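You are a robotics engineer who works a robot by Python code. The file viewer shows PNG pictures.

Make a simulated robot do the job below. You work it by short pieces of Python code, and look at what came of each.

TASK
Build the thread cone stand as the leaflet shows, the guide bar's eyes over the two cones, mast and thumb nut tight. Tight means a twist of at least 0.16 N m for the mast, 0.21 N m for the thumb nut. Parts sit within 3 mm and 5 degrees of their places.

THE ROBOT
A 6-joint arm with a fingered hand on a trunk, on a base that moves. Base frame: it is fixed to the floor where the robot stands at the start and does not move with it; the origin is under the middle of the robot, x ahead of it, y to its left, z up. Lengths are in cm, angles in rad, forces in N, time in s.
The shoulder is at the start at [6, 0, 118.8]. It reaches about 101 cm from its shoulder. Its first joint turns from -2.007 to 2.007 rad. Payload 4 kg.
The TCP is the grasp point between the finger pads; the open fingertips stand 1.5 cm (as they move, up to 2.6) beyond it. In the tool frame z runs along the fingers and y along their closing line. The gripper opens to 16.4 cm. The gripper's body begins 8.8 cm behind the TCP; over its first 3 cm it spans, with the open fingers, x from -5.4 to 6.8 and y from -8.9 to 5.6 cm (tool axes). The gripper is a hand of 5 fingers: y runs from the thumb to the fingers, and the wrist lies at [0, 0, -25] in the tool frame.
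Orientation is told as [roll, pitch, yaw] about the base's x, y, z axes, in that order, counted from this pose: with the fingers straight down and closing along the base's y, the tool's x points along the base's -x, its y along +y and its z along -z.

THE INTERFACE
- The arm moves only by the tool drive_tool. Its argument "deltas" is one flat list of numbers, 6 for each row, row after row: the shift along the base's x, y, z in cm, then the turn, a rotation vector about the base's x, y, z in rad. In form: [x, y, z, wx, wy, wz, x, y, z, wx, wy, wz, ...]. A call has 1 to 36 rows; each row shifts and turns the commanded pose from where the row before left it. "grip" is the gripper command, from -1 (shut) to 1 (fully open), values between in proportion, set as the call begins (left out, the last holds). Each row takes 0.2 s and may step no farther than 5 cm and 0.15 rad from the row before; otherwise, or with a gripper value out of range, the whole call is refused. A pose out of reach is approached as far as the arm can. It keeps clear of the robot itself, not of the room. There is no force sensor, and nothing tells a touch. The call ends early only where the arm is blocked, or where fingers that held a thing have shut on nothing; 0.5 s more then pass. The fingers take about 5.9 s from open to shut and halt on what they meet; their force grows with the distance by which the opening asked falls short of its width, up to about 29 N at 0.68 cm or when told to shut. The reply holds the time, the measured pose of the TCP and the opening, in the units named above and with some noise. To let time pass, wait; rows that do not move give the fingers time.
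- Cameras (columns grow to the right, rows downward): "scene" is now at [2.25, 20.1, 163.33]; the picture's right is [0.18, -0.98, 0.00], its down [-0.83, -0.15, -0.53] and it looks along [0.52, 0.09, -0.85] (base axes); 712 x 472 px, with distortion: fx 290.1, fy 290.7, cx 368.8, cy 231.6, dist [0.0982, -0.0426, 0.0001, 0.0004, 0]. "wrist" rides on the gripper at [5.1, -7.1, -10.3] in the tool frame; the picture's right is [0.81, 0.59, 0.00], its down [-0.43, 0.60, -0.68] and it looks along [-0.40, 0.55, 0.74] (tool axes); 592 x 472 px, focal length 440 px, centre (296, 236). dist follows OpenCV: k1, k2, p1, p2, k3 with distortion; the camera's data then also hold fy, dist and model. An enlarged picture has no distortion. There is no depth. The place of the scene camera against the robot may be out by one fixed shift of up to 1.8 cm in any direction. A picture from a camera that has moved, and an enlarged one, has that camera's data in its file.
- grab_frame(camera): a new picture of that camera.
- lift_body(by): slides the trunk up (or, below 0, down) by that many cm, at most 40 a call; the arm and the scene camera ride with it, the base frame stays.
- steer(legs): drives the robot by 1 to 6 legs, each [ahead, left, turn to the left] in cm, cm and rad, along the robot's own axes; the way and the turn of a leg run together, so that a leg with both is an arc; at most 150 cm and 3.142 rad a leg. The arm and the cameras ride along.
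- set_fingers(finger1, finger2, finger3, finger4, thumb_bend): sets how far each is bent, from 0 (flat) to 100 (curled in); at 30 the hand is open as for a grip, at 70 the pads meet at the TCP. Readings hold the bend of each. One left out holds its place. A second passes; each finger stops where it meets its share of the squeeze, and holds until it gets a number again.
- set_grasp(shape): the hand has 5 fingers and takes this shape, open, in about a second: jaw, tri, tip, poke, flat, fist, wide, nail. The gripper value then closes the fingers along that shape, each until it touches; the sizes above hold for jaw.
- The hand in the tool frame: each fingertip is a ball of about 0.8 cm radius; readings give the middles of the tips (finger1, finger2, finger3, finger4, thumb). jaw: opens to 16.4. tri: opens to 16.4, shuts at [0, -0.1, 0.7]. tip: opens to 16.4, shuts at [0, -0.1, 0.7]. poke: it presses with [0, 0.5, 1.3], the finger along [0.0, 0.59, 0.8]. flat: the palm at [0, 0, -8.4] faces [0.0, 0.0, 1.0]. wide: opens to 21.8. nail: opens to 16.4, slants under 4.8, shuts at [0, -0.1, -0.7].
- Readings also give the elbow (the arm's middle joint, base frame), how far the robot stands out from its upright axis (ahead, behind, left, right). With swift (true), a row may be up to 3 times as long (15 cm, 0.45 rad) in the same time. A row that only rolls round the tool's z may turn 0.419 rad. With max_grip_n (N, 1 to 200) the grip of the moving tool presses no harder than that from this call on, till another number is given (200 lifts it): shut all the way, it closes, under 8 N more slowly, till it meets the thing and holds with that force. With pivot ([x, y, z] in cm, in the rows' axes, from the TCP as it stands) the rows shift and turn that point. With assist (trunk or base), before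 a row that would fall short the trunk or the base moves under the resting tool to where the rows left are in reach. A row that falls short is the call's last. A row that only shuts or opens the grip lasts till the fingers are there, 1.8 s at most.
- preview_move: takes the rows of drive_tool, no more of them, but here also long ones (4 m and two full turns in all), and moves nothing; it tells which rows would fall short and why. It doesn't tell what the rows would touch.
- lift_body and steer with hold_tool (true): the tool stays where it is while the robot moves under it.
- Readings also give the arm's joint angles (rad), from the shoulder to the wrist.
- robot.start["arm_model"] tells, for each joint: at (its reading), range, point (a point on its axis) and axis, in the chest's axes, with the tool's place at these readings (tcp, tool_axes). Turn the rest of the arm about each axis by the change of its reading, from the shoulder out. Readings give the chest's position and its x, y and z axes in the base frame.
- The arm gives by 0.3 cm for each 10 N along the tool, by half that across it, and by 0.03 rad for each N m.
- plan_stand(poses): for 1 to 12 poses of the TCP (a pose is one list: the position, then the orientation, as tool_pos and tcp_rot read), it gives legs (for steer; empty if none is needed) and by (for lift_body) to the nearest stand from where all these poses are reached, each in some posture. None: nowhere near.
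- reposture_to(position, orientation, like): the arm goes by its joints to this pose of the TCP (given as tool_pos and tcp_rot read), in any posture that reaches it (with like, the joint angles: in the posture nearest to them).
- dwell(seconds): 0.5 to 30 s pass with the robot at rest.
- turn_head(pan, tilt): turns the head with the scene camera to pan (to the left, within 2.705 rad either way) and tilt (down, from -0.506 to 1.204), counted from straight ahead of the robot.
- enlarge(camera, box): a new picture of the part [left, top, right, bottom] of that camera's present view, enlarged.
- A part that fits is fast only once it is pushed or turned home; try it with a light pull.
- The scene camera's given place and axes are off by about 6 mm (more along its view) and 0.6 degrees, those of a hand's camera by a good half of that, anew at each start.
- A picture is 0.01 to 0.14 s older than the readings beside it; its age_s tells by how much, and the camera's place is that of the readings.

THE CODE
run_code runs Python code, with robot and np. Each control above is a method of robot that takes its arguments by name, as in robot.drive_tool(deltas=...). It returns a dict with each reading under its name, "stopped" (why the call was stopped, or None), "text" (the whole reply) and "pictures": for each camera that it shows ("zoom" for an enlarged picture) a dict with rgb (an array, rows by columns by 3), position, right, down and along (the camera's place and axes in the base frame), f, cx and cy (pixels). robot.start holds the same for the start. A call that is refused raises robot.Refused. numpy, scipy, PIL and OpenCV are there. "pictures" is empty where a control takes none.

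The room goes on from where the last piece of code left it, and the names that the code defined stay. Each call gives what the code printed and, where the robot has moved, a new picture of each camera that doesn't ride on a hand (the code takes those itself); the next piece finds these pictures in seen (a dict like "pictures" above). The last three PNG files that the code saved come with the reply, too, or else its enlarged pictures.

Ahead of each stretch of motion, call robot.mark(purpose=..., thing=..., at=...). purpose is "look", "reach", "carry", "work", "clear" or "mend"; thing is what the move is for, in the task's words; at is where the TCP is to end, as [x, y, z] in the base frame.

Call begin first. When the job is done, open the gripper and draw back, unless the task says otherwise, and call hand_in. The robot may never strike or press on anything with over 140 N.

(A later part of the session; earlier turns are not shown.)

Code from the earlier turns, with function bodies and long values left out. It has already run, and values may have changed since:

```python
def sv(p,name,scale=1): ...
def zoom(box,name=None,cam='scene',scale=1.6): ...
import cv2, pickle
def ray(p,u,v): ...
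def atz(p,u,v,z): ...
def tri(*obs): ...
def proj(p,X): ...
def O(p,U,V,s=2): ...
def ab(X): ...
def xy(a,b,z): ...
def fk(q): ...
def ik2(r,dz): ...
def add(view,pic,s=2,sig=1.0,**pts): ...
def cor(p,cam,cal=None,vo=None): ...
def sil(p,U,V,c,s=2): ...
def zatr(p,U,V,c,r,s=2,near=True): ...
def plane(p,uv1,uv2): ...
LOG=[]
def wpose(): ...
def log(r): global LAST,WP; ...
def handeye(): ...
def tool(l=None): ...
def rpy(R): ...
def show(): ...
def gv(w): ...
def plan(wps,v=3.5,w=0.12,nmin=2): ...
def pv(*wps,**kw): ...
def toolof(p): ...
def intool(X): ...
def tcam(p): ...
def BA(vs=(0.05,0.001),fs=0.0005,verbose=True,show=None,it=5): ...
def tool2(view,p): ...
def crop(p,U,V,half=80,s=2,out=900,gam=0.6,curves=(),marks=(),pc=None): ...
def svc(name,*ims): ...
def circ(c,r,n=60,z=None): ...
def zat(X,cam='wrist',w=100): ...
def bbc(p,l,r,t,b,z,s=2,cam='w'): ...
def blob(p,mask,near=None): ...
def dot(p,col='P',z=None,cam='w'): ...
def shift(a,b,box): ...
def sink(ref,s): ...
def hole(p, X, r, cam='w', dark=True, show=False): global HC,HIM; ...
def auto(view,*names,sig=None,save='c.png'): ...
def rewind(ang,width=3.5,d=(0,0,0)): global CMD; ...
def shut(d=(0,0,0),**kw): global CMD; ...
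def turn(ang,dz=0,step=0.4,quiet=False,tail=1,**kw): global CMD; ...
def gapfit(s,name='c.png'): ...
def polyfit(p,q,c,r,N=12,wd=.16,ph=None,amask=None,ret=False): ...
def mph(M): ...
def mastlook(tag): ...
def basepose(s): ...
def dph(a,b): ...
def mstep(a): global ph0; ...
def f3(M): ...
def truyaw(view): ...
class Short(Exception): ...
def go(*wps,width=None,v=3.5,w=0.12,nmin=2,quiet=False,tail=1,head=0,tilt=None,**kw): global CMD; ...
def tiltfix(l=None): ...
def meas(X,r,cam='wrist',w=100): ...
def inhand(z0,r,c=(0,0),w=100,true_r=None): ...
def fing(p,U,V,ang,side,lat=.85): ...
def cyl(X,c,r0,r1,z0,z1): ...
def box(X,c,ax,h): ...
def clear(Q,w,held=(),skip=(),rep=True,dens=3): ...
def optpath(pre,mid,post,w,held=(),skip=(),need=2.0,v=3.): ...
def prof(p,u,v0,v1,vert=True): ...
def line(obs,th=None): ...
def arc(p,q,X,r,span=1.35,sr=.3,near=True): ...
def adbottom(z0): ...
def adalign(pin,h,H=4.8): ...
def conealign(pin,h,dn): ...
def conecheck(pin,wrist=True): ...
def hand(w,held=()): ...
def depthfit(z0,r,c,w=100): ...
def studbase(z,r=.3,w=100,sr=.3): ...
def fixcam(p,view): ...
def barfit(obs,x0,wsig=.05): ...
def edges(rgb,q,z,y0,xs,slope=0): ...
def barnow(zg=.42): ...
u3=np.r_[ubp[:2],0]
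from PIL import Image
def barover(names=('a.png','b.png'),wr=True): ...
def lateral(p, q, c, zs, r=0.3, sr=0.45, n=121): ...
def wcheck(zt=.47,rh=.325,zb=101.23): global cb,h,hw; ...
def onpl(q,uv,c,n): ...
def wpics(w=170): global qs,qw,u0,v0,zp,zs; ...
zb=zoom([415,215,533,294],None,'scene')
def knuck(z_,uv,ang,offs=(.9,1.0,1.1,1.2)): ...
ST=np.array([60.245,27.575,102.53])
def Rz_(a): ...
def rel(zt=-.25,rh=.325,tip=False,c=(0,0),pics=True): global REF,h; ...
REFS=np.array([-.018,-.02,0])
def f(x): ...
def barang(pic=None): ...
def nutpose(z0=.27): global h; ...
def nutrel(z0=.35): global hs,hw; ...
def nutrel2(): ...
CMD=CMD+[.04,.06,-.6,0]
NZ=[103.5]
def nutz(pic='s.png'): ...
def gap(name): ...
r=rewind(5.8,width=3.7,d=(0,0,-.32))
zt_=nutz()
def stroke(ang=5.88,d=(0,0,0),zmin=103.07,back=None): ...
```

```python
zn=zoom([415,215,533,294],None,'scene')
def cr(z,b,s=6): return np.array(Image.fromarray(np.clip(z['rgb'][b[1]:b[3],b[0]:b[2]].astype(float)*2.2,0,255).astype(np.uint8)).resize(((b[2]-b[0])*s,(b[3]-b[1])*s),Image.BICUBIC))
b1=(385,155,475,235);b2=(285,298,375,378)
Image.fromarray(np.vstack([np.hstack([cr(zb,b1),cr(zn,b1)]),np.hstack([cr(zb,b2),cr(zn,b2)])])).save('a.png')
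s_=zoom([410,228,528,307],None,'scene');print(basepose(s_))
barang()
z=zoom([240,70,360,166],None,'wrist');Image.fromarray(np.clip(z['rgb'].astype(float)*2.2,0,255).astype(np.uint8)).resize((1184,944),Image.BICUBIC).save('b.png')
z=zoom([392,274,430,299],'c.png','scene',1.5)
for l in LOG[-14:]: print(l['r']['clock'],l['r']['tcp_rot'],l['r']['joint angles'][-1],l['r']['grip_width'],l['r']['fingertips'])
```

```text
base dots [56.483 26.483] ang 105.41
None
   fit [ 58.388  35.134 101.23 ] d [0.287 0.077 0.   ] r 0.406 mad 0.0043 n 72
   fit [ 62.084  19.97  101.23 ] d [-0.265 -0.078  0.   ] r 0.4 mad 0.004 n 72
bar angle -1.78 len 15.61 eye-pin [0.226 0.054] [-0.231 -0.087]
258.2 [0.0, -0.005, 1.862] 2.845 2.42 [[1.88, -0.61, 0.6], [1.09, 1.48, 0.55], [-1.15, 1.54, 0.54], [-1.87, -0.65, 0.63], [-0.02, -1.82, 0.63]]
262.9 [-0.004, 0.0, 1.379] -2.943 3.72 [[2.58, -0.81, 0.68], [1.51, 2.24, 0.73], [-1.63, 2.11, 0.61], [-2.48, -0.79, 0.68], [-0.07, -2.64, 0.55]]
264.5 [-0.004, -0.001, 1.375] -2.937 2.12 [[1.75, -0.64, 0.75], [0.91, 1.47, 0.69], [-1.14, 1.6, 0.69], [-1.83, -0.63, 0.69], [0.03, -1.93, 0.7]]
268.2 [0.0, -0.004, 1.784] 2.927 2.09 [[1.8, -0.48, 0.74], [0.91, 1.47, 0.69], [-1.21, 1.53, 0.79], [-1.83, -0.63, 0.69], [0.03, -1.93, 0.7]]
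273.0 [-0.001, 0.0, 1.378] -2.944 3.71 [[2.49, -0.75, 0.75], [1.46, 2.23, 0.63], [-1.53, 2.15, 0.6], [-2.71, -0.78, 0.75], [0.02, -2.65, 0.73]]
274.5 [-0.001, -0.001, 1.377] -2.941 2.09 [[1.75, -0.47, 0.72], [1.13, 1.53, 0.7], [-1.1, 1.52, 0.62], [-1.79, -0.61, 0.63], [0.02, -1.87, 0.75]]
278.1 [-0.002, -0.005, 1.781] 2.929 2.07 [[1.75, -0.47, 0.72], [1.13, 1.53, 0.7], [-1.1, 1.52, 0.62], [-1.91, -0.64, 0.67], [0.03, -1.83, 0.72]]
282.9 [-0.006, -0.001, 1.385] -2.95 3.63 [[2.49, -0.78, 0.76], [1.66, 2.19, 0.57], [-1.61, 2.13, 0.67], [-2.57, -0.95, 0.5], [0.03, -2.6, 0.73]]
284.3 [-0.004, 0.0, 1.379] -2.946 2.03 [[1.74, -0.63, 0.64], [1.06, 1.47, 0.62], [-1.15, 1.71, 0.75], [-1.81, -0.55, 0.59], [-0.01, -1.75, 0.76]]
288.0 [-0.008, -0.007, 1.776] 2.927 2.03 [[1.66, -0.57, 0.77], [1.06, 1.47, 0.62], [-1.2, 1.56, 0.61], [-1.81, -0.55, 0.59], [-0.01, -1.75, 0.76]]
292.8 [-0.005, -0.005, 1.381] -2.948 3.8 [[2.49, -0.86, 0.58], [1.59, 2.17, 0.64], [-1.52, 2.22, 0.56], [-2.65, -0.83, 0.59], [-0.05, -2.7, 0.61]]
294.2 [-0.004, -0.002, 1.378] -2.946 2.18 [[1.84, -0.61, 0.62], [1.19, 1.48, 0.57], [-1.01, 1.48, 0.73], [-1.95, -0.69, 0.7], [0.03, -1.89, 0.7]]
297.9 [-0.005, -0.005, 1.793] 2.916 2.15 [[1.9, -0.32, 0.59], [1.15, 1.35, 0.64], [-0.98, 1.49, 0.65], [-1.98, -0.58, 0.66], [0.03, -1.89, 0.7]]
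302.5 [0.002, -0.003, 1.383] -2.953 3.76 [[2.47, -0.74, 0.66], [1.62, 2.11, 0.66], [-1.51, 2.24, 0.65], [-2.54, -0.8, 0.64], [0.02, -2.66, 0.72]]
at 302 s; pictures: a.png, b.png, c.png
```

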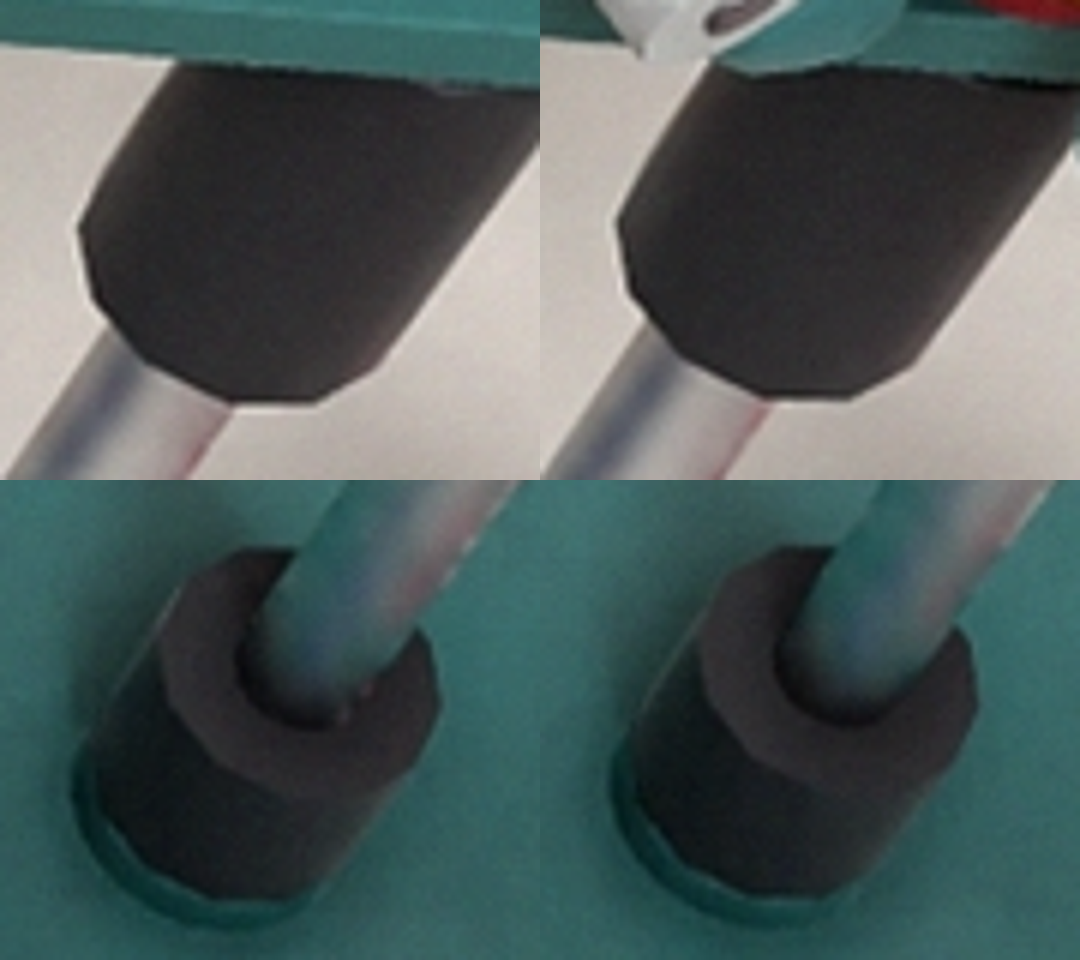

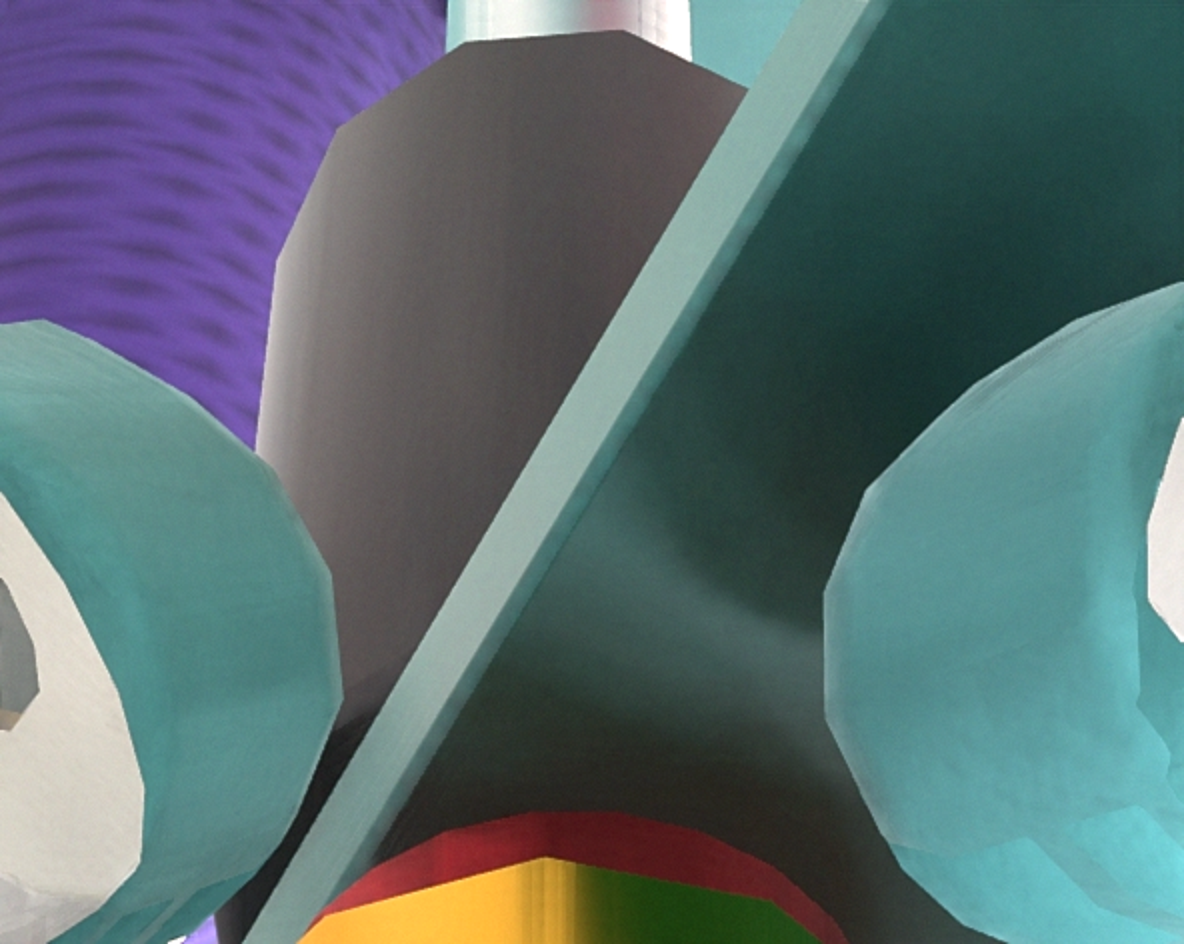

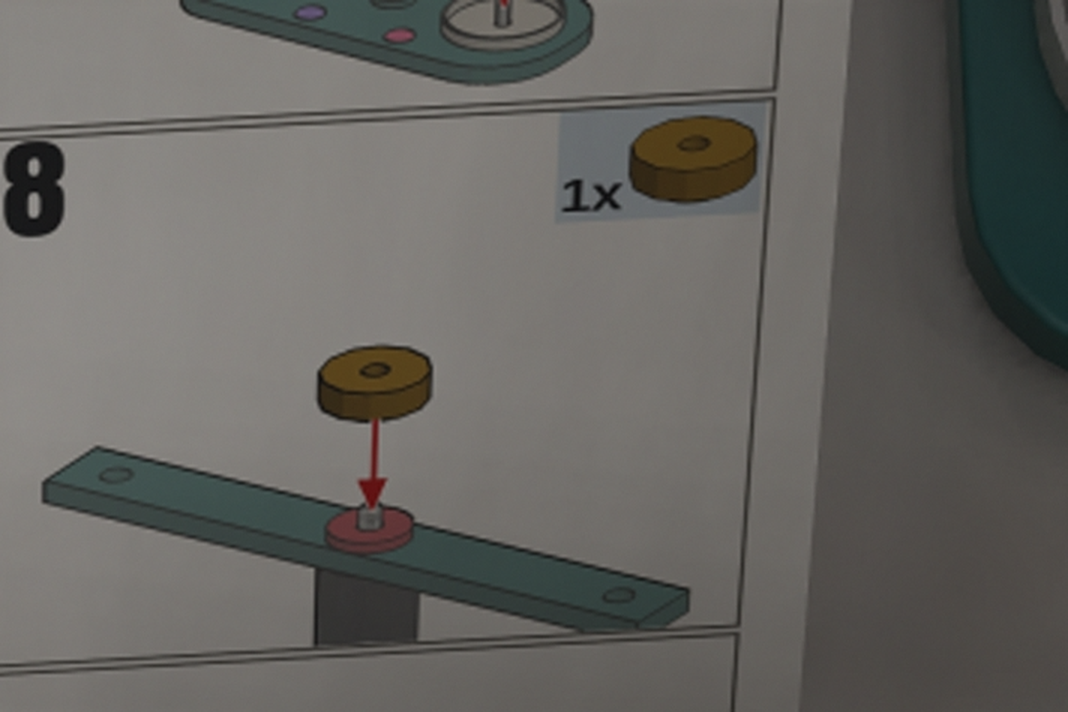

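```python
def wcam(l):
    q=dict(tcam(WP));t,R=tool(l);q['position']=t+R@np.array(q['position'])
    for k in('right','down','along'): q[k]=R@np.array(q[k])
    return q
def phase(l,pts):
    q=wcam(l);out=[]
    for zz in (96.0,96.5,97):
        Xs=np.array([atz(q,u,v,zz)[:2] for u,v in pts]);d=np.diff(Xs,axis=0);a=np.degrees(np.arctan2(d[:,1],d[:,0]))%30;out.append((zz,a.round(1),a.mean().round(2),np.linalg.norm(d,axis=1).mean().round(3)))
    return out[1]
l0=[l for l in LOG if abs(l['r']['clock']-181.0)<.05][0]
print(phase(l0,np.array([(135,260),(180,155),(276,76),(396,57),(502,100),(566,195)])*.15+[290,40]))
print(phase(LOG[-1],np.array([(276,262),(336,129),(463,42),(622,30)])*120/1184+[240,70]))
z=zoom([300,296,345,326],'c.png','scene',1.5)
# the mast's tightening record, for comparison
for l in LOG:
    r=l['r']
    if 20<r['clock']<85 and np.hypot(r['tool_pos'][0]-60.2,r['tool_pos'][1]-27.6)<.6: print(r['clock'],r['tcp_rot'][2],r['joint angles'][0],r['joint angles'][4],r['joint angles'][-1],r['grip_width'],r['tool_pos'][2])
```

```text
(96.5, array([17.6, 18.9, 17.7, 18.2, 17.9]), np.float64(18.06), np.float64(0.635))
(96.5, array([17.8, 17.7, 17.5]), np.float64(17.68), np.float64(0.632))
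20.8 1.298 0.138 -0.007 -2.852 2.36 99.56
21.5 1.298 0.138 -0.007 -2.852 2.36 99.3
22.7 1.298 0.141 -0.005 -2.855 2.35 99.04
24.9 -1.599 0.141 -0.002 0.038 2.36 98.83
27.2 1.778 0.141 -0.003 2.948 2.36 98.87
31.8 1.356 0.14 -0.005 -2.911 3.54 98.84
33.7 1.351 0.138 -0.007 -2.904 2.39 98.77
36.3 -2.652 0.141 0.003 1.086 2.36 98.67
37.8 1.773 0.141 -0.002 2.95 2.37 98.63
43.3 1.37 0.141 -0.005 -2.927 3.46 98.67
44.8 1.37 0.141 -0.005 -2.925 2.2 98.65
47.4 -2.531 0.145 0.009 0.96 2.13 98.76
49.0 1.773 0.141 0.0 2.948 2.16 98.72
53.8 1.37 0.14 -0.007 -2.923 3.5 98.56
55.5 1.369 0.141 -0.003 -2.927 2.3 98.47
56.7 0.77 0.141 -0.005 -2.327 2.21 98.51
57.7 0.165 0.141 -0.003 -1.724 2.21 98.49
58.6 -0.432 0.141 -0.002 -1.129 2.21 98.48
59.5 -1.029 0.141 0.002 -0.532 2.21 98.49
60.8 -1.626 0.14 -0.005 0.072 2.19 98.51
61.5 -2.024 0.141 0.0 0.463 2.19 98.5
62.1 -2.425 0.141 -0.002 0.864 2.18 98.55
62.7 -2.827 0.141 0.0 1.267 2.18 98.54
63.3 3.056 0.143 0.0 1.665 2.18 98.53
63.9 2.656 0.143 0.0 2.065 2.18 98.52
64.7 2.253 0.143 0.003 2.464 2.19 98.46
65.5 1.849 0.143 0.002 2.869 2.22 98.44
70.8 1.367 0.138 -0.005 -2.922 3.47 98.42
72.0 1.368 0.14 -0.005 -2.922 1.94 98.38
73.2 0.368 0.138 -0.007 -1.922 1.93 98.37
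73.8 -0.032 0.138 -0.009 -1.52 1.93 98.37
74.7 -0.326 0.141 -0.002 -1.234 1.93 98.36
75.7 -0.473 0.141 -0.005 -1.084 1.92 98.33
76.8 -0.59 0.141 -0.005 -0.965 1.93 98.33
78.1 -0.6 0.141 -0.005 -0.956 3.74 98.45
at 302 s; pictures: c.png
```

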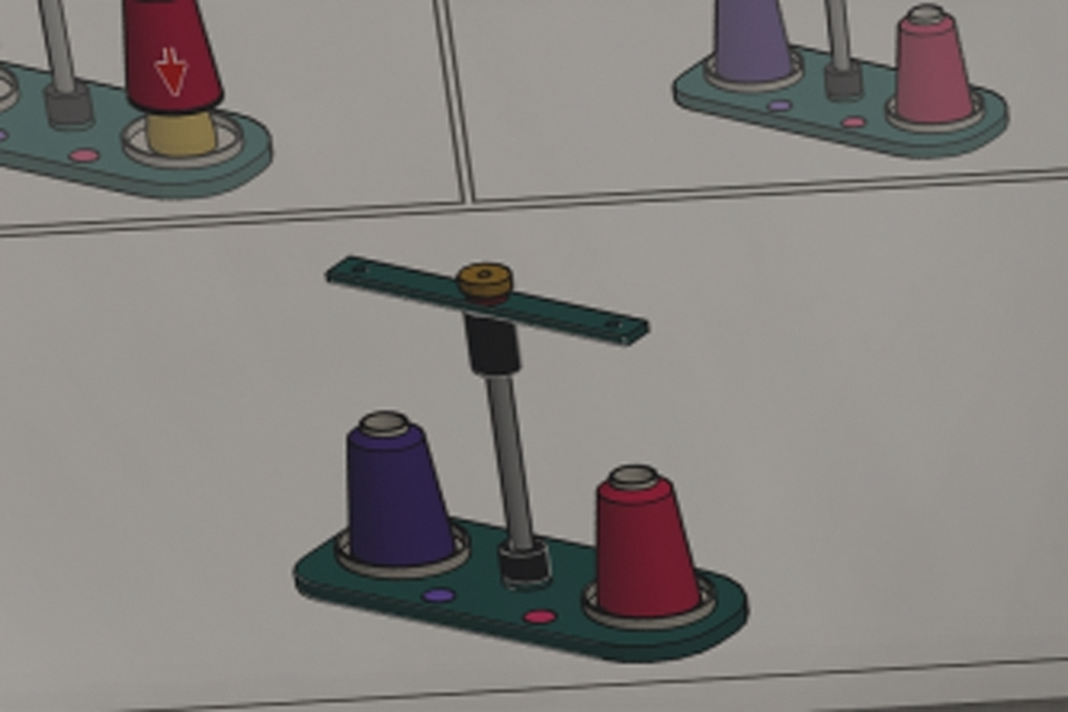

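```python
EL=np.array([58.388,35.134,101.23]);ER=np.array([62.084,19.97,101.23])
import io,contextlib
def state(tag=''):
    r=LOG[-1]['r'];t,R=tool()
    with contextlib.redirect_stdout(io.StringIO()):
        x,z=nutpose(t[2]-103.16);a,el,er=barang()
    yc=rpy(R)[2];ph=np.degrees(x[3])
    print(tag,'cmd',CMD[3].round(4),'lag read',round((r['tcp_rot'][2]-CMD[3])*1e3,1),'cam',round((yc-CMD[3])*1e3,1),'q6+cmd',round((r['joint angles'][-1]+CMD[3])*1e3,1),'| in-hand phase',ph.round(2),'nut world',((np.degrees(yc)-ph)%30).round(2),'| bar',a.round(2),'w',r['grip_width'])
    return a
state('open')
robot.mark(purpose='work',thing='thumb nut',at=[60.24,27.67,103.35])
shut(d=(0,.02,.18),max_grip_n=13);state('shut')
for i in range(3):
    r=turn(-.06,quiet=True,tail=1);a=state('step')
    if a<-2.0 or r['lag']>9: break
print(r['fingertips']);sv(WP,'w.png',1.3)
```

```text
open cmd 1.38 lag read 3.0 cam 3.1 q6+cmd -1573.0 | in-hand phase 3.96 nut world 15.29 | bar -1.78 w 3.76
t 303.9 tool [ 60.274  27.564 103.397] rpy [0.0013, -0.0014, 1.378] | read [60.25, 27.47, 103.38] [0.002, -0.001, 1.379] w 2.08 stop None
   cmd [ 60.24   27.685 103.376   1.38 ] q [0.145, 0.311, 0.0, 2.145, 0.005, 0.684, -2.948] trunk [-77.6, 21.4]
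   tips [[1.73, -0.62, 0.69], [1.14, 1.52, 0.68], [-1.16, 1.58, 0.69], [-1.79, -0.61, 0.49], [0.01, -1.82, 0.7]] [-0.014  0.01   0.65 ]
shut cmd 1.38 lag read -1.0 cam -2.0 q6+cmd -1568.0 | in-hand phase 4.13 nut world 14.83 | bar -1.75 w 2.08
   yaw 1.32 lag mrad 3.0 cam 0.4 z lag -0.043
step cmd 1.32 lag read 3.0 cam 0.4 q6+cmd -1567.0 | in-hand phase 0.96 nut world 14.7 | bar -1.75 w 2.07
   yaw 1.26 lag mrad 4.0 cam 4.6 z lag -0.048
step cmd 1.26 lag read 4.0 cam 4.6 q6+cmd -1566.0 | in-hand phase 28.1 nut world 14.36 | bar -1.83 w 2.06
   yaw 1.2 lag mrad 12.0 cam 10.0 z lag -0.049
step cmd 1.2 lag read 12.0 cam 10.0 q6+cmd -1568.0 | in-hand phase 25.33 nut world 13.99 | bar -1.91 w 2.06
[[1.73, -0.71, 0.61], [1.27, 1.29, 0.64], [-1.13, 1.56, 0.65], [-1.88, -0.45, 0.64], [0.01, -1.82, 0.7]]
at 306 s; pictures: scene, w.png
```

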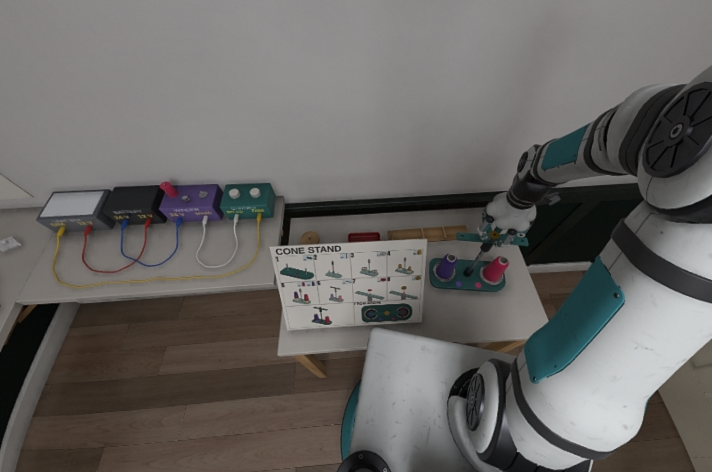

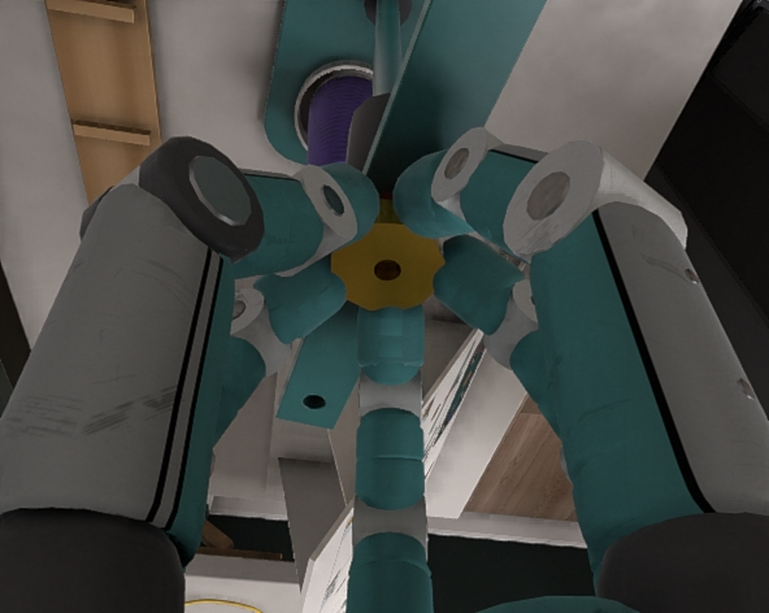

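```python
for l in LOG[-8:]:
    r=l['r'];print(r['clock'],r['tool_pos'],r['tcp_rot'],r['joint angles'],np.round(rpy(tool(l)[1]),4))
s_=zoom([410,228,528,307],None,'scene');basepose(s_)
z=zoom([240,70,360,166],None,'wrist');Image.fromarray(np.clip(z['rgb'].astype(float)*2.2,0,255).astype(np.uint8)).resize((1184,944),Image.BICUBIC).save('b.png')
x,z=nutpose(tool()[0][2]-103.16);sv(z,'a.png',1.5)
```

```text
292.8 [60.12, 27.51, 103.23] [-0.005, -0.005, 1.381] [0.145, 0.307, 0.0, 2.152, 0.005, 0.677, -2.948] [-0.003 -0.005  1.379]
294.2 [60.12, 27.51, 103.17] [-0.004, -0.002, 1.378] [0.145, 0.307, 0.0, 2.152, 0.005, 0.675, -2.946] [-0.005 -0.003  1.378]
297.9 [60.18, 27.53, 103.3] [-0.005, -0.005, 1.793] [0.145, 0.307, 0.0, 2.152, 0.012, 0.677, 2.916] [-0.004 -0.006  1.793]
302.5 [60.2, 27.44, 103.12] [0.002, -0.003, 1.383] [0.147, 0.316, 0.0, 2.145, 0.005, 0.681, -2.953] [ 0.002 -0.002  1.383]
303.9 [60.25, 27.47, 103.38] [0.002, -0.001, 1.379] [0.145, 0.311, 0.0, 2.145, 0.005, 0.684, -2.948] [ 0.001 -0.001  1.378]
304.7 [60.21, 27.49, 103.37] [-0.002, -0.002, 1.323] [0.145, 0.305, 0.0, 2.152, 0.003, 0.677, -2.887] [-0.004 -0.001  1.32 ]
305.3 [60.21, 27.48, 103.37] [-0.006, 0.0, 1.264] [0.143, 0.305, 0.0, 2.154, -0.002, 0.675, -2.826] [-0.006  0.     1.265]
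306.0 [60.02, 27.61, 103.36] [-0.009, 0.001, 1.212] [0.141, 0.304, 0.0, 2.154, -0.005, 0.675, -2.768] [-0.007  0.001  1.21 ]
   base dots [56.454 26.479] ang 105.39
   fit [ 60.195  27.491 103.16 ] d [ 0.053 -0.063  0.   ] r 0.326 mad 0.002 n 72
   in hand [ 0.04  -0.072  0.133]
   poly c [ 0.039 -0.071] r 1.388 phase deg 25.3 mad 0.0035
at 306 s; pictures: b.png, a.png
```

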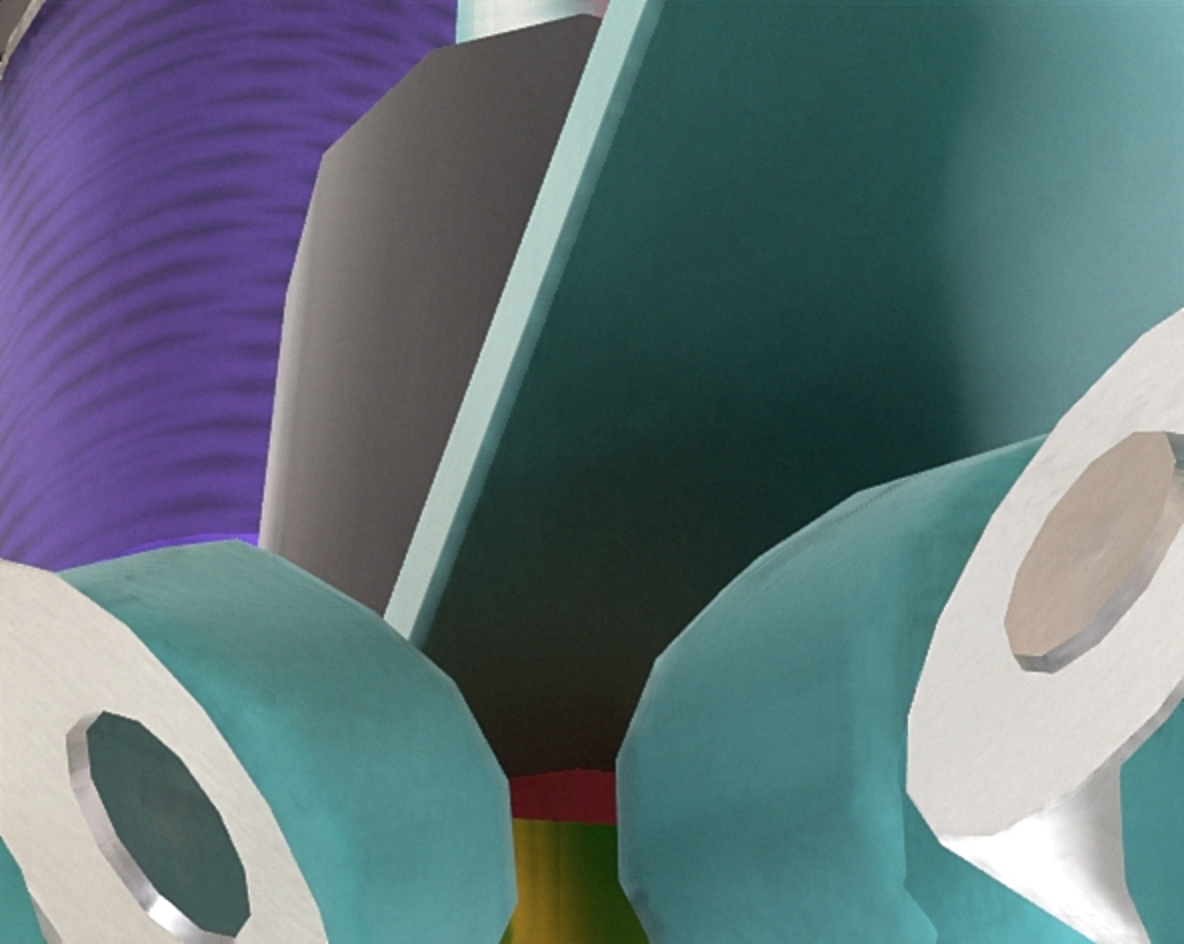

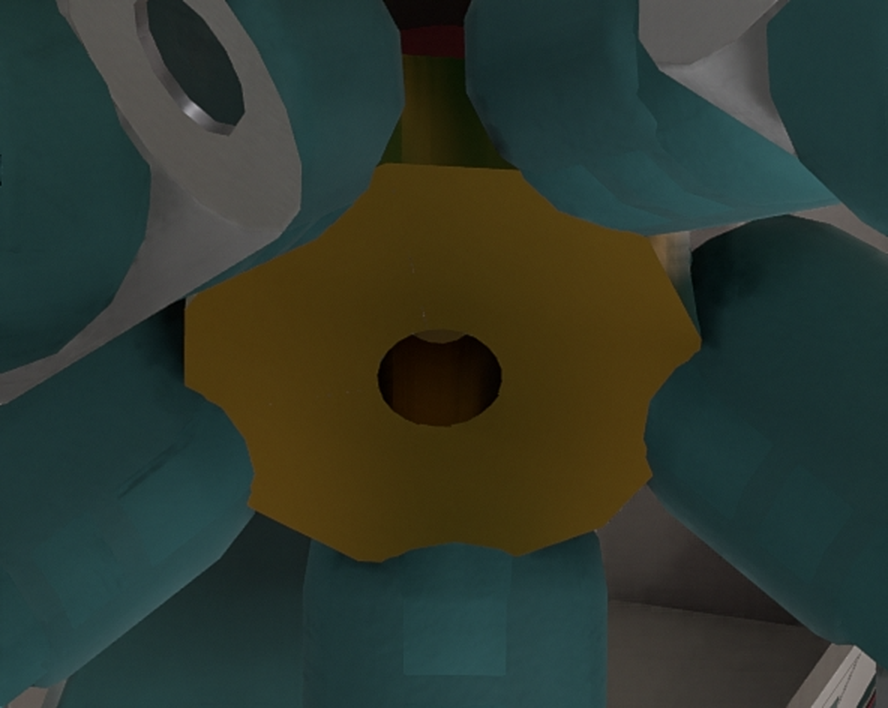

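```python
print(phase(LOG[-1],np.array([(287,290),(324,156),(435,50),(587,13)])*120/1184+[240,70]))
for i in range(3):
    r=turn(-.09,quiet=True,tail=0);a=state('step');print('     ',r['joint angles'],r['fingertips'])
    if a<-2.25: break
sv(WP,'w.png',1.3);barang('s.png')
```

```text
(96.5, array([16.3, 16.8, 17.1]), np.float64(16.71), np.float64(0.629))
   yaw 1.11 lag mrad 6.0 cam 7.2 z lag -0.104
step cmd 1.11 lag read 6.0 cam 7.2 q6+cmd -1571.0 | in-hand phase 20.7 nut world 13.31 | bar -2.05 w 2.1
      [0.143, 0.309, 0.0, 2.15, 0.002, 0.681, -2.681] [[1.82, -0.1, 0.62], [1.22, 1.28, 0.65], [-0.98, 1.53, 0.59], [-1.84, -0.41, 0.59], [0.01, -1.82, 0.7]]
   yaw 1.02 lag mrad 9.0 cam 9.1 z lag -0.035
step cmd 1.02 lag read 9.0 cam 9.1 q6+cmd -1570.0 | in-hand phase 15.56 nut world 13.4 | bar -2.02 w 2.07
      [0.143, 0.309, 0.0, 2.149, -0.002, 0.682, -2.59] [[1.73, -0.28, 0.6], [1.22, 1.28, 0.65], [-1.09, 1.73, 0.76], [-1.37, -1.23, 0.48], [0.02, -1.73, 0.59]]
   yaw 0.93 lag mrad 8.0 cam 9.4 z lag -0.052
step cmd 0.93 lag read 8.0 cam 9.4 q6+cmd -1573.0 | in-hand phase 10.23 nut world 13.59 | bar -0.16 w 2.11
      [0.145, 0.307, 0.0, 2.149, 0.0, 0.681, -2.503] [[1.55, -0.44, 0.58], [1.22, 1.28, 0.65], [-1.15, 1.68, 0.68], [-1.61, -0.91, 0.49], [0.02, -1.73, 0.59]]
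   fit [ 58.38   35.179 101.23 ] d [-0.008  0.045  0.   ] r 0.405 mad 0.0034 n 72
   fit [ 62.479  20.204 101.23 ] d [0.395 0.234 0.   ] r 0.398 mad 0.0181 n 72
bar angle -0.17 len 15.53 eye-pin [0.219 0.099] [0.164 0.147]
at 309 s; pictures: scene, w.png, s.png
```

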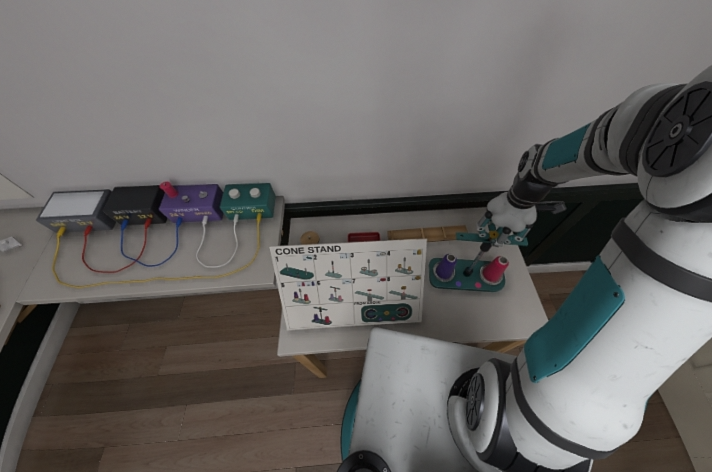

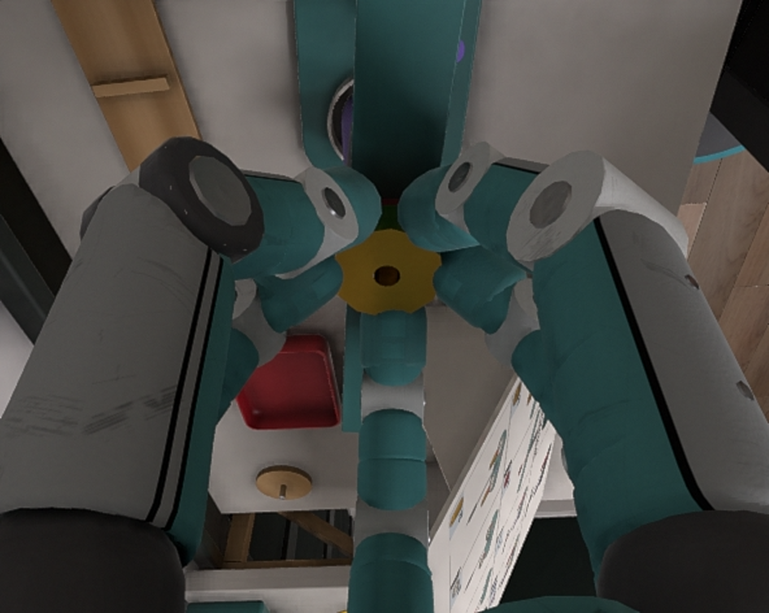

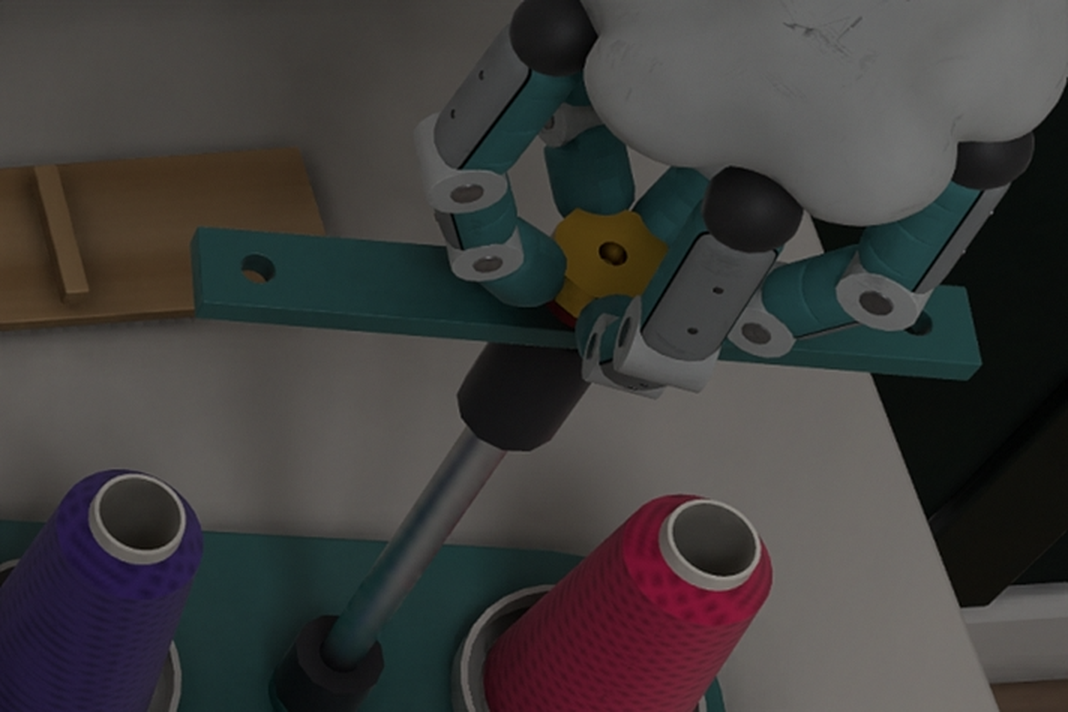

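```python
r=robot.drive_tool(deltas=[0]*6,grip=gv(3.6));log(r);show();state('open');print(r['fingertips'])
s_=zoom([410,228,528,307],None,'scene');basepose(s_)
barang('s.png');sv(WP,'w.png',1.3);x,z=nutpose(tool()[0][2]-103.16)
```

```text
t 310.9 tool [ 60.187  27.436 103.124] rpy [-0.0032, -0.0013, 0.9337] | read [60.09, 27.61, 103.42] [-0.001, 0.0, 0.932] w 3.6 stop None
   cmd [ 60.24   27.685 103.376   0.93 ] q [0.143, 0.307, 0.0, 2.15, 0.0, 0.681, -2.496] trunk [-77.6, 21.4]
open cmd 0.93 lag read 2.0 cam 3.7 q6+cmd -1566.0 | in-hand phase 8.89 nut world 14.61 | bar -1.68 w 3.6
[[2.52, -0.67, 0.62], [1.5, 2.08, 0.68], [-1.54, 2.11, 0.71], [-2.46, -0.78, 0.61], [0.03, -2.57, 0.68]]
   base dots [56.463 26.48 ] ang 105.34
   fit [ 58.367  35.137 101.23 ] d [-0.021  0.003  0.   ] r 0.403 mad 0.0049 n 72
   fit [ 62.045  20.168 101.23 ] d [-0.039  0.198  0.   ] r 0.365 mad 0.0174 n 72
bar angle -1.68 len 15.41 eye-pin [0.206 0.056] [-0.27   0.112]
   fit [ 60.291  27.227 103.16 ] d [ 0.105 -0.209  0.   ] r 0.319 mad 0.0021 n 72
   in hand [ 0.106 -0.209 -0.036]
   poly c [ 0.106 -0.21 ] r 1.357 phase deg 9.0 mad 0.0026
at 311 s; pictures: scene, s.png, w.png
```

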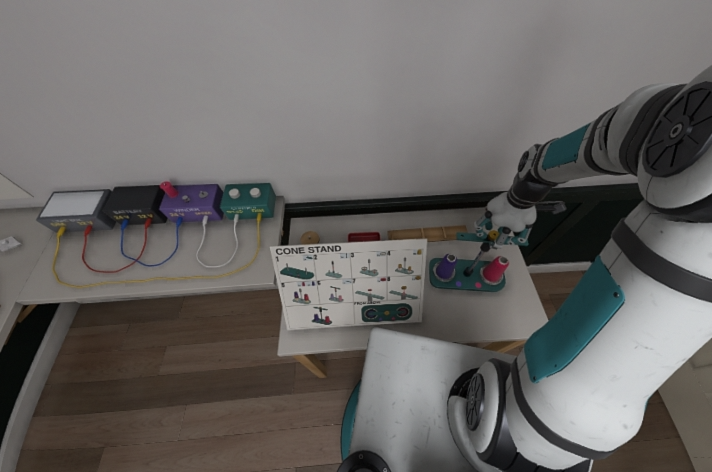

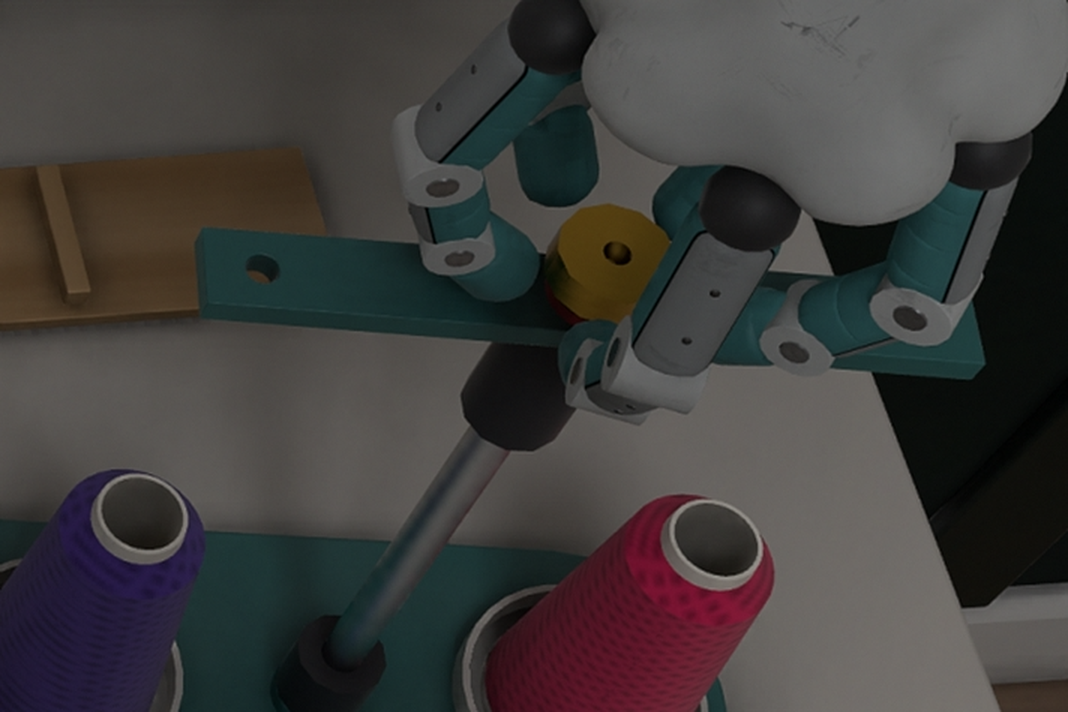

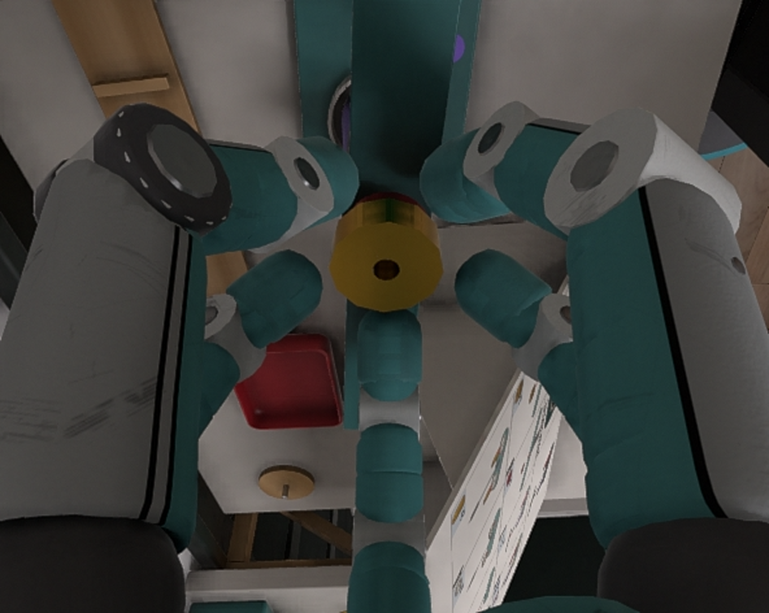

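```python
def state(tag=''):
    r=LOG[-1]['r'];t,R=tool()
    with contextlib.redirect_stdout(io.StringIO()):
        x,z=nutpose(.2)
        zs=zoom([440,212,535,275],None,'scene');qs=cor(zs,'s');hole(zs,EL.copy(),.403,'s');el=HC.copy()
    a=np.degrees(np.arcsin(np.cross(u3,el-(ST+REFS))[2]/7.8))
    yc=rpy(R)[2];ph=np.degrees(x[3])
    print(tag,'cmd',CMD[3].round(4),'lag read',round((r['tcp_rot'][2]-CMD[3])*1e3,1),'cam',round((yc-CMD[3])*1e3,1),'q6+cmd',round((r['joint angles'][-1]+CMD[3])*1e3,1),'| in-hand',x[:2],ph.round(2),'nut world',((np.degrees(yc)-ph)%30).round(2),'| bar(left eye)',a.round(2),'w',r['grip_width'])
    return a
a0=state('open')
shut(max_grip_n=22);state('shut')
for i,s_ in enumerate((.13,.1,.1)):
    r=turn(-s_,quiet=True,tail=0);a=state('step');print('     ',r['joint angles'],r['fingertips'])
    if a<a0-1.0: break
sv(WP,'w.png',1.3);barang('s.png');basepose(zoom([410,228,528,307],None,'scene'))
```

```text
open cmd 0.93 lag read 2.0 cam 3.7 q6+cmd -1566.0 | in-hand [-0.008 -0.054] 9.2 nut world 14.29 | bar(left eye) -1.7 w 3.6
t 312.6 tool [ 60.223  27.455 103.094] rpy [-0.0038, -0.002, 0.9352] | read [60.13, 27.63, 103.38] [-0.004, -0.002, 0.934] w 2.21 stop None
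   cmd [ 60.24   27.685 103.376   0.93 ] q [0.143, 0.307, 0.0, 2.15, 0.0, 0.679, -2.498] trunk [-77.6, 21.4]
   tips [[1.55, -0.49, 0.64], [1.2, 1.48, 0.64], [-0.97, 1.48, 0.64], [-1.71, -0.58, 0.61], [-0.01, -1.85, 0.56]] [0.012 0.008 0.618]
shut cmd 0.93 lag read 4.0 cam 5.2 q6+cmd -1568.0 | in-hand [-0.042  0.019] 9.1 nut world 14.48 | bar(left eye) -1.62 w 2.21
   yaw 0.8 lag mrad 2.0 cam 1.5 z lag -0.152
step cmd 0.8 lag read 2.0 cam 1.5 q6+cmd -1563.0 | in-hand [-0.023  0.056] 1.59 nut world 14.33 | bar(left eye) -1.63 w 2.15
      [0.143, 0.309, 0.0, 2.15, -0.002, 0.679, -2.363] [[1.63, -0.55, 0.6], [1.47, 1.37, 0.53], [-0.89, 1.62, 0.54], [-1.77, -0.47, 0.62], [-0.01, -1.85, 0.56]]
   yaw 0.7 lag mrad 5.0 cam 5.4 z lag -0.132
step cmd 0.7 lag read 5.0 cam 5.4 q6+cmd -1567.0 | in-hand [-0.104  0.014] 26.15 nut world 14.26 | bar(left eye) -1.61 w 2.15
      [0.143, 0.305, 0.0, 2.154, -0.002, 0.679, -2.267] [[1.53, -0.78, 0.53], [1.15, 1.26, 0.6], [-0.76, 1.58, 0.58], [-1.86, -0.38, 0.54], [-0.01, -1.85, 0.56]]
   yaw 0.6 lag mrad 12.0 cam 10.9 z lag -0.063
step cmd 0.6 lag read 12.0 cam 10.9 q6+cmd -1575.0 | in-hand [-0.1   -0.044] 21.61 nut world 13.39 | bar(left eye) -2.0 w 2.15
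      [0.143, 0.305, 0.0, 2.152, 0.0, 0.679, -2.175] [[1.53, -0.78, 0.53], [0.9, 1.42, 0.48], [-0.76, 1.58, 0.58], [-1.81, -0.47, 0.57], [-0.01, -1.85, 0.56]]
   fit [ 58.403  35.161 101.23 ] d [0.015 0.027 0.   ] r 0.407 mad 0.0039 n 72
   fit [ 62.093  20.318 101.23 ] d [0.009 0.348 0.   ] r 0.407 mad 0.0186 n 72
bar angle -1.52 len 15.29 eye-pin [0.242 0.08 ] [-0.222  0.261]
   base dots [56.472 26.479] ang 105.35
at 315 s; pictures: scene, w.png, s.png
```

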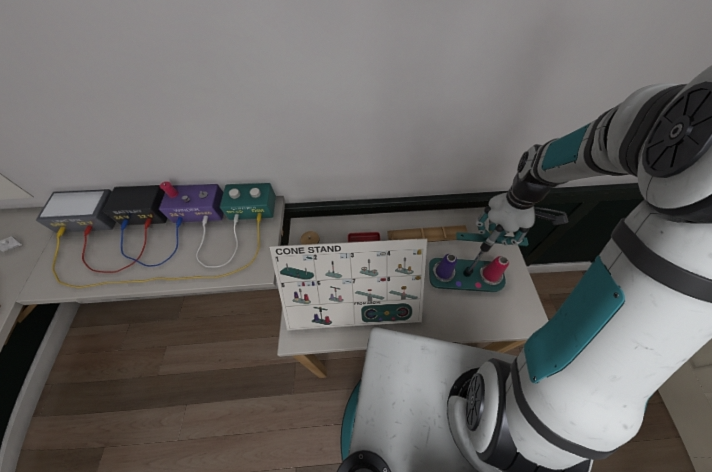

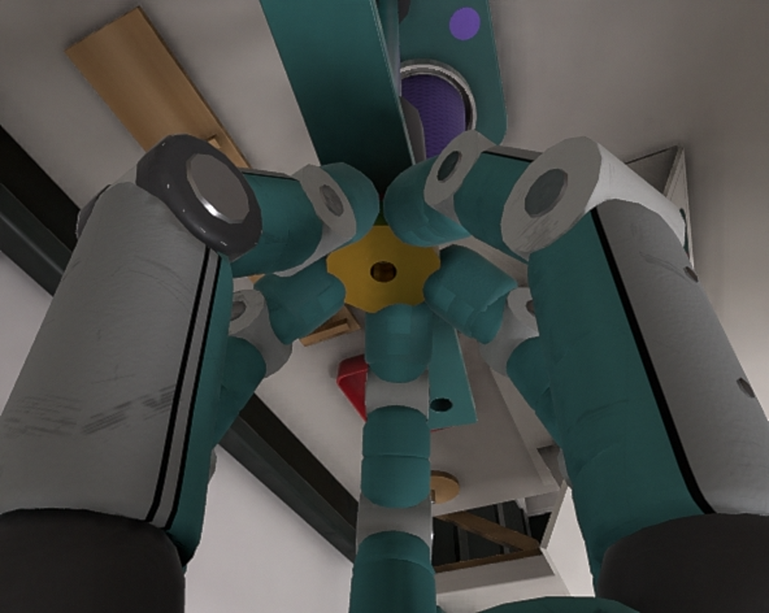

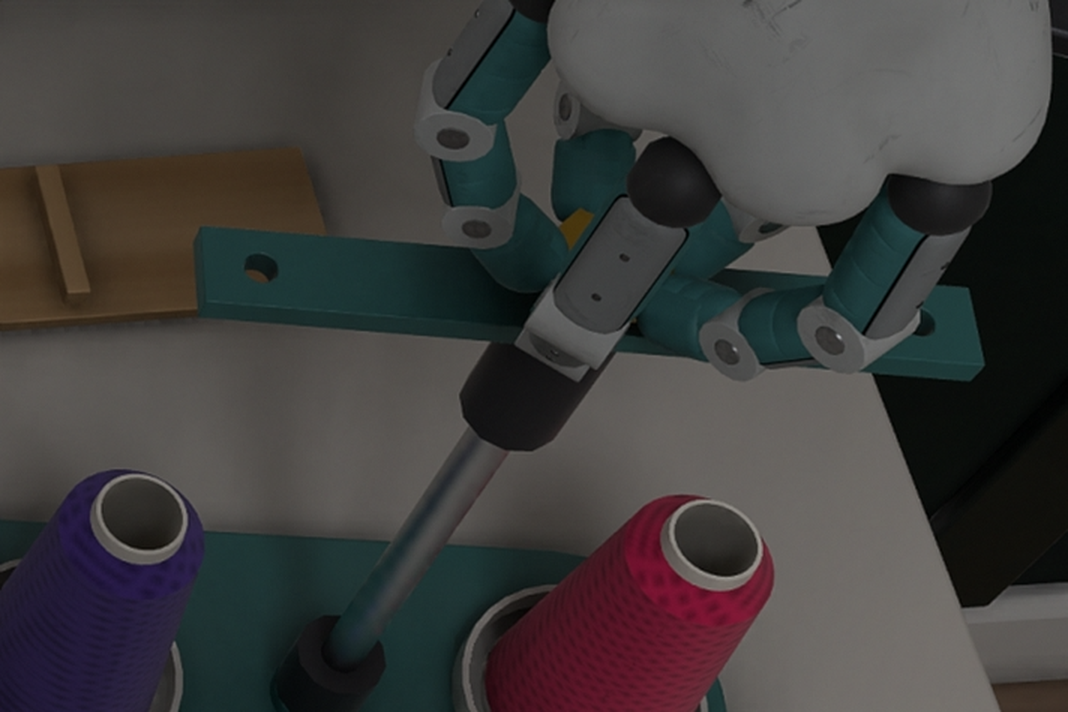

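```python
for i,s_ in enumerate((.08,.08)):
    r=turn(-s_,quiet=True,tail=0);a=state('step');print('     ',r['joint angles'],r['fingertips'])
    if a<a0-.9 or r['lag']>17: break
sv(WP,'w.png',1.3);barang('s.png');basepose(zoom([410,228,528,307],None,'scene'))
```

```text
yaw 0.52 lag mrad 10.0 cam 11.6 z lag -0.069
step cmd 0.52 lag read 10.0 cam 11.6 q6+cmd -1571.0 | in-hand [-0.092 -0.055] 20.05 nut world 10.41 | bar(left eye) -2.29 w 2.15
      [0.141, 0.307, 0.0, 2.15, -0.002, 0.684, -2.091] [[1.54, -0.7, 0.48], [0.95, 1.39, 0.52], [-0.76, 1.58, 0.58], [-1.81, -0.47, 0.57], [-0.01, -1.85, 0.56]]
   yaw 0.44 lag mrad 18.0 cam 15.6 z lag -0.102
step cmd 0.44 lag read 18.0 cam 15.6 q6+cmd -1576.0 | in-hand [-0.115 -0.075] 20.46 nut world 5.64 | bar(left eye) -2.42 w 2.15
      [0.141, 0.305, 0.0, 2.152, -0.002, 0.681, -2.016] [[1.62, -0.62, 0.47], [0.96, 1.39, 0.48], [-0.87, 1.57, 0.6], [-1.82, -0.59, 0.66], [-0.01, -1.85, 0.56]]
   fit [ 58.459  35.174 101.23 ] d [0.071 0.04  0.   ] r 0.407 mad 0.005 n 72
   fit [ 62.018  19.979 101.23 ] d [-0.066  0.009  0.   ] r 0.402 mad 0.005 n 72
bar angle -2.3 len 15.61 eye-pin [0.297 0.094] [-0.297 -0.077]
   base dots [56.479 26.484] ang 105.27
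at 317 s; pictures: scene, w.png, s.png
```

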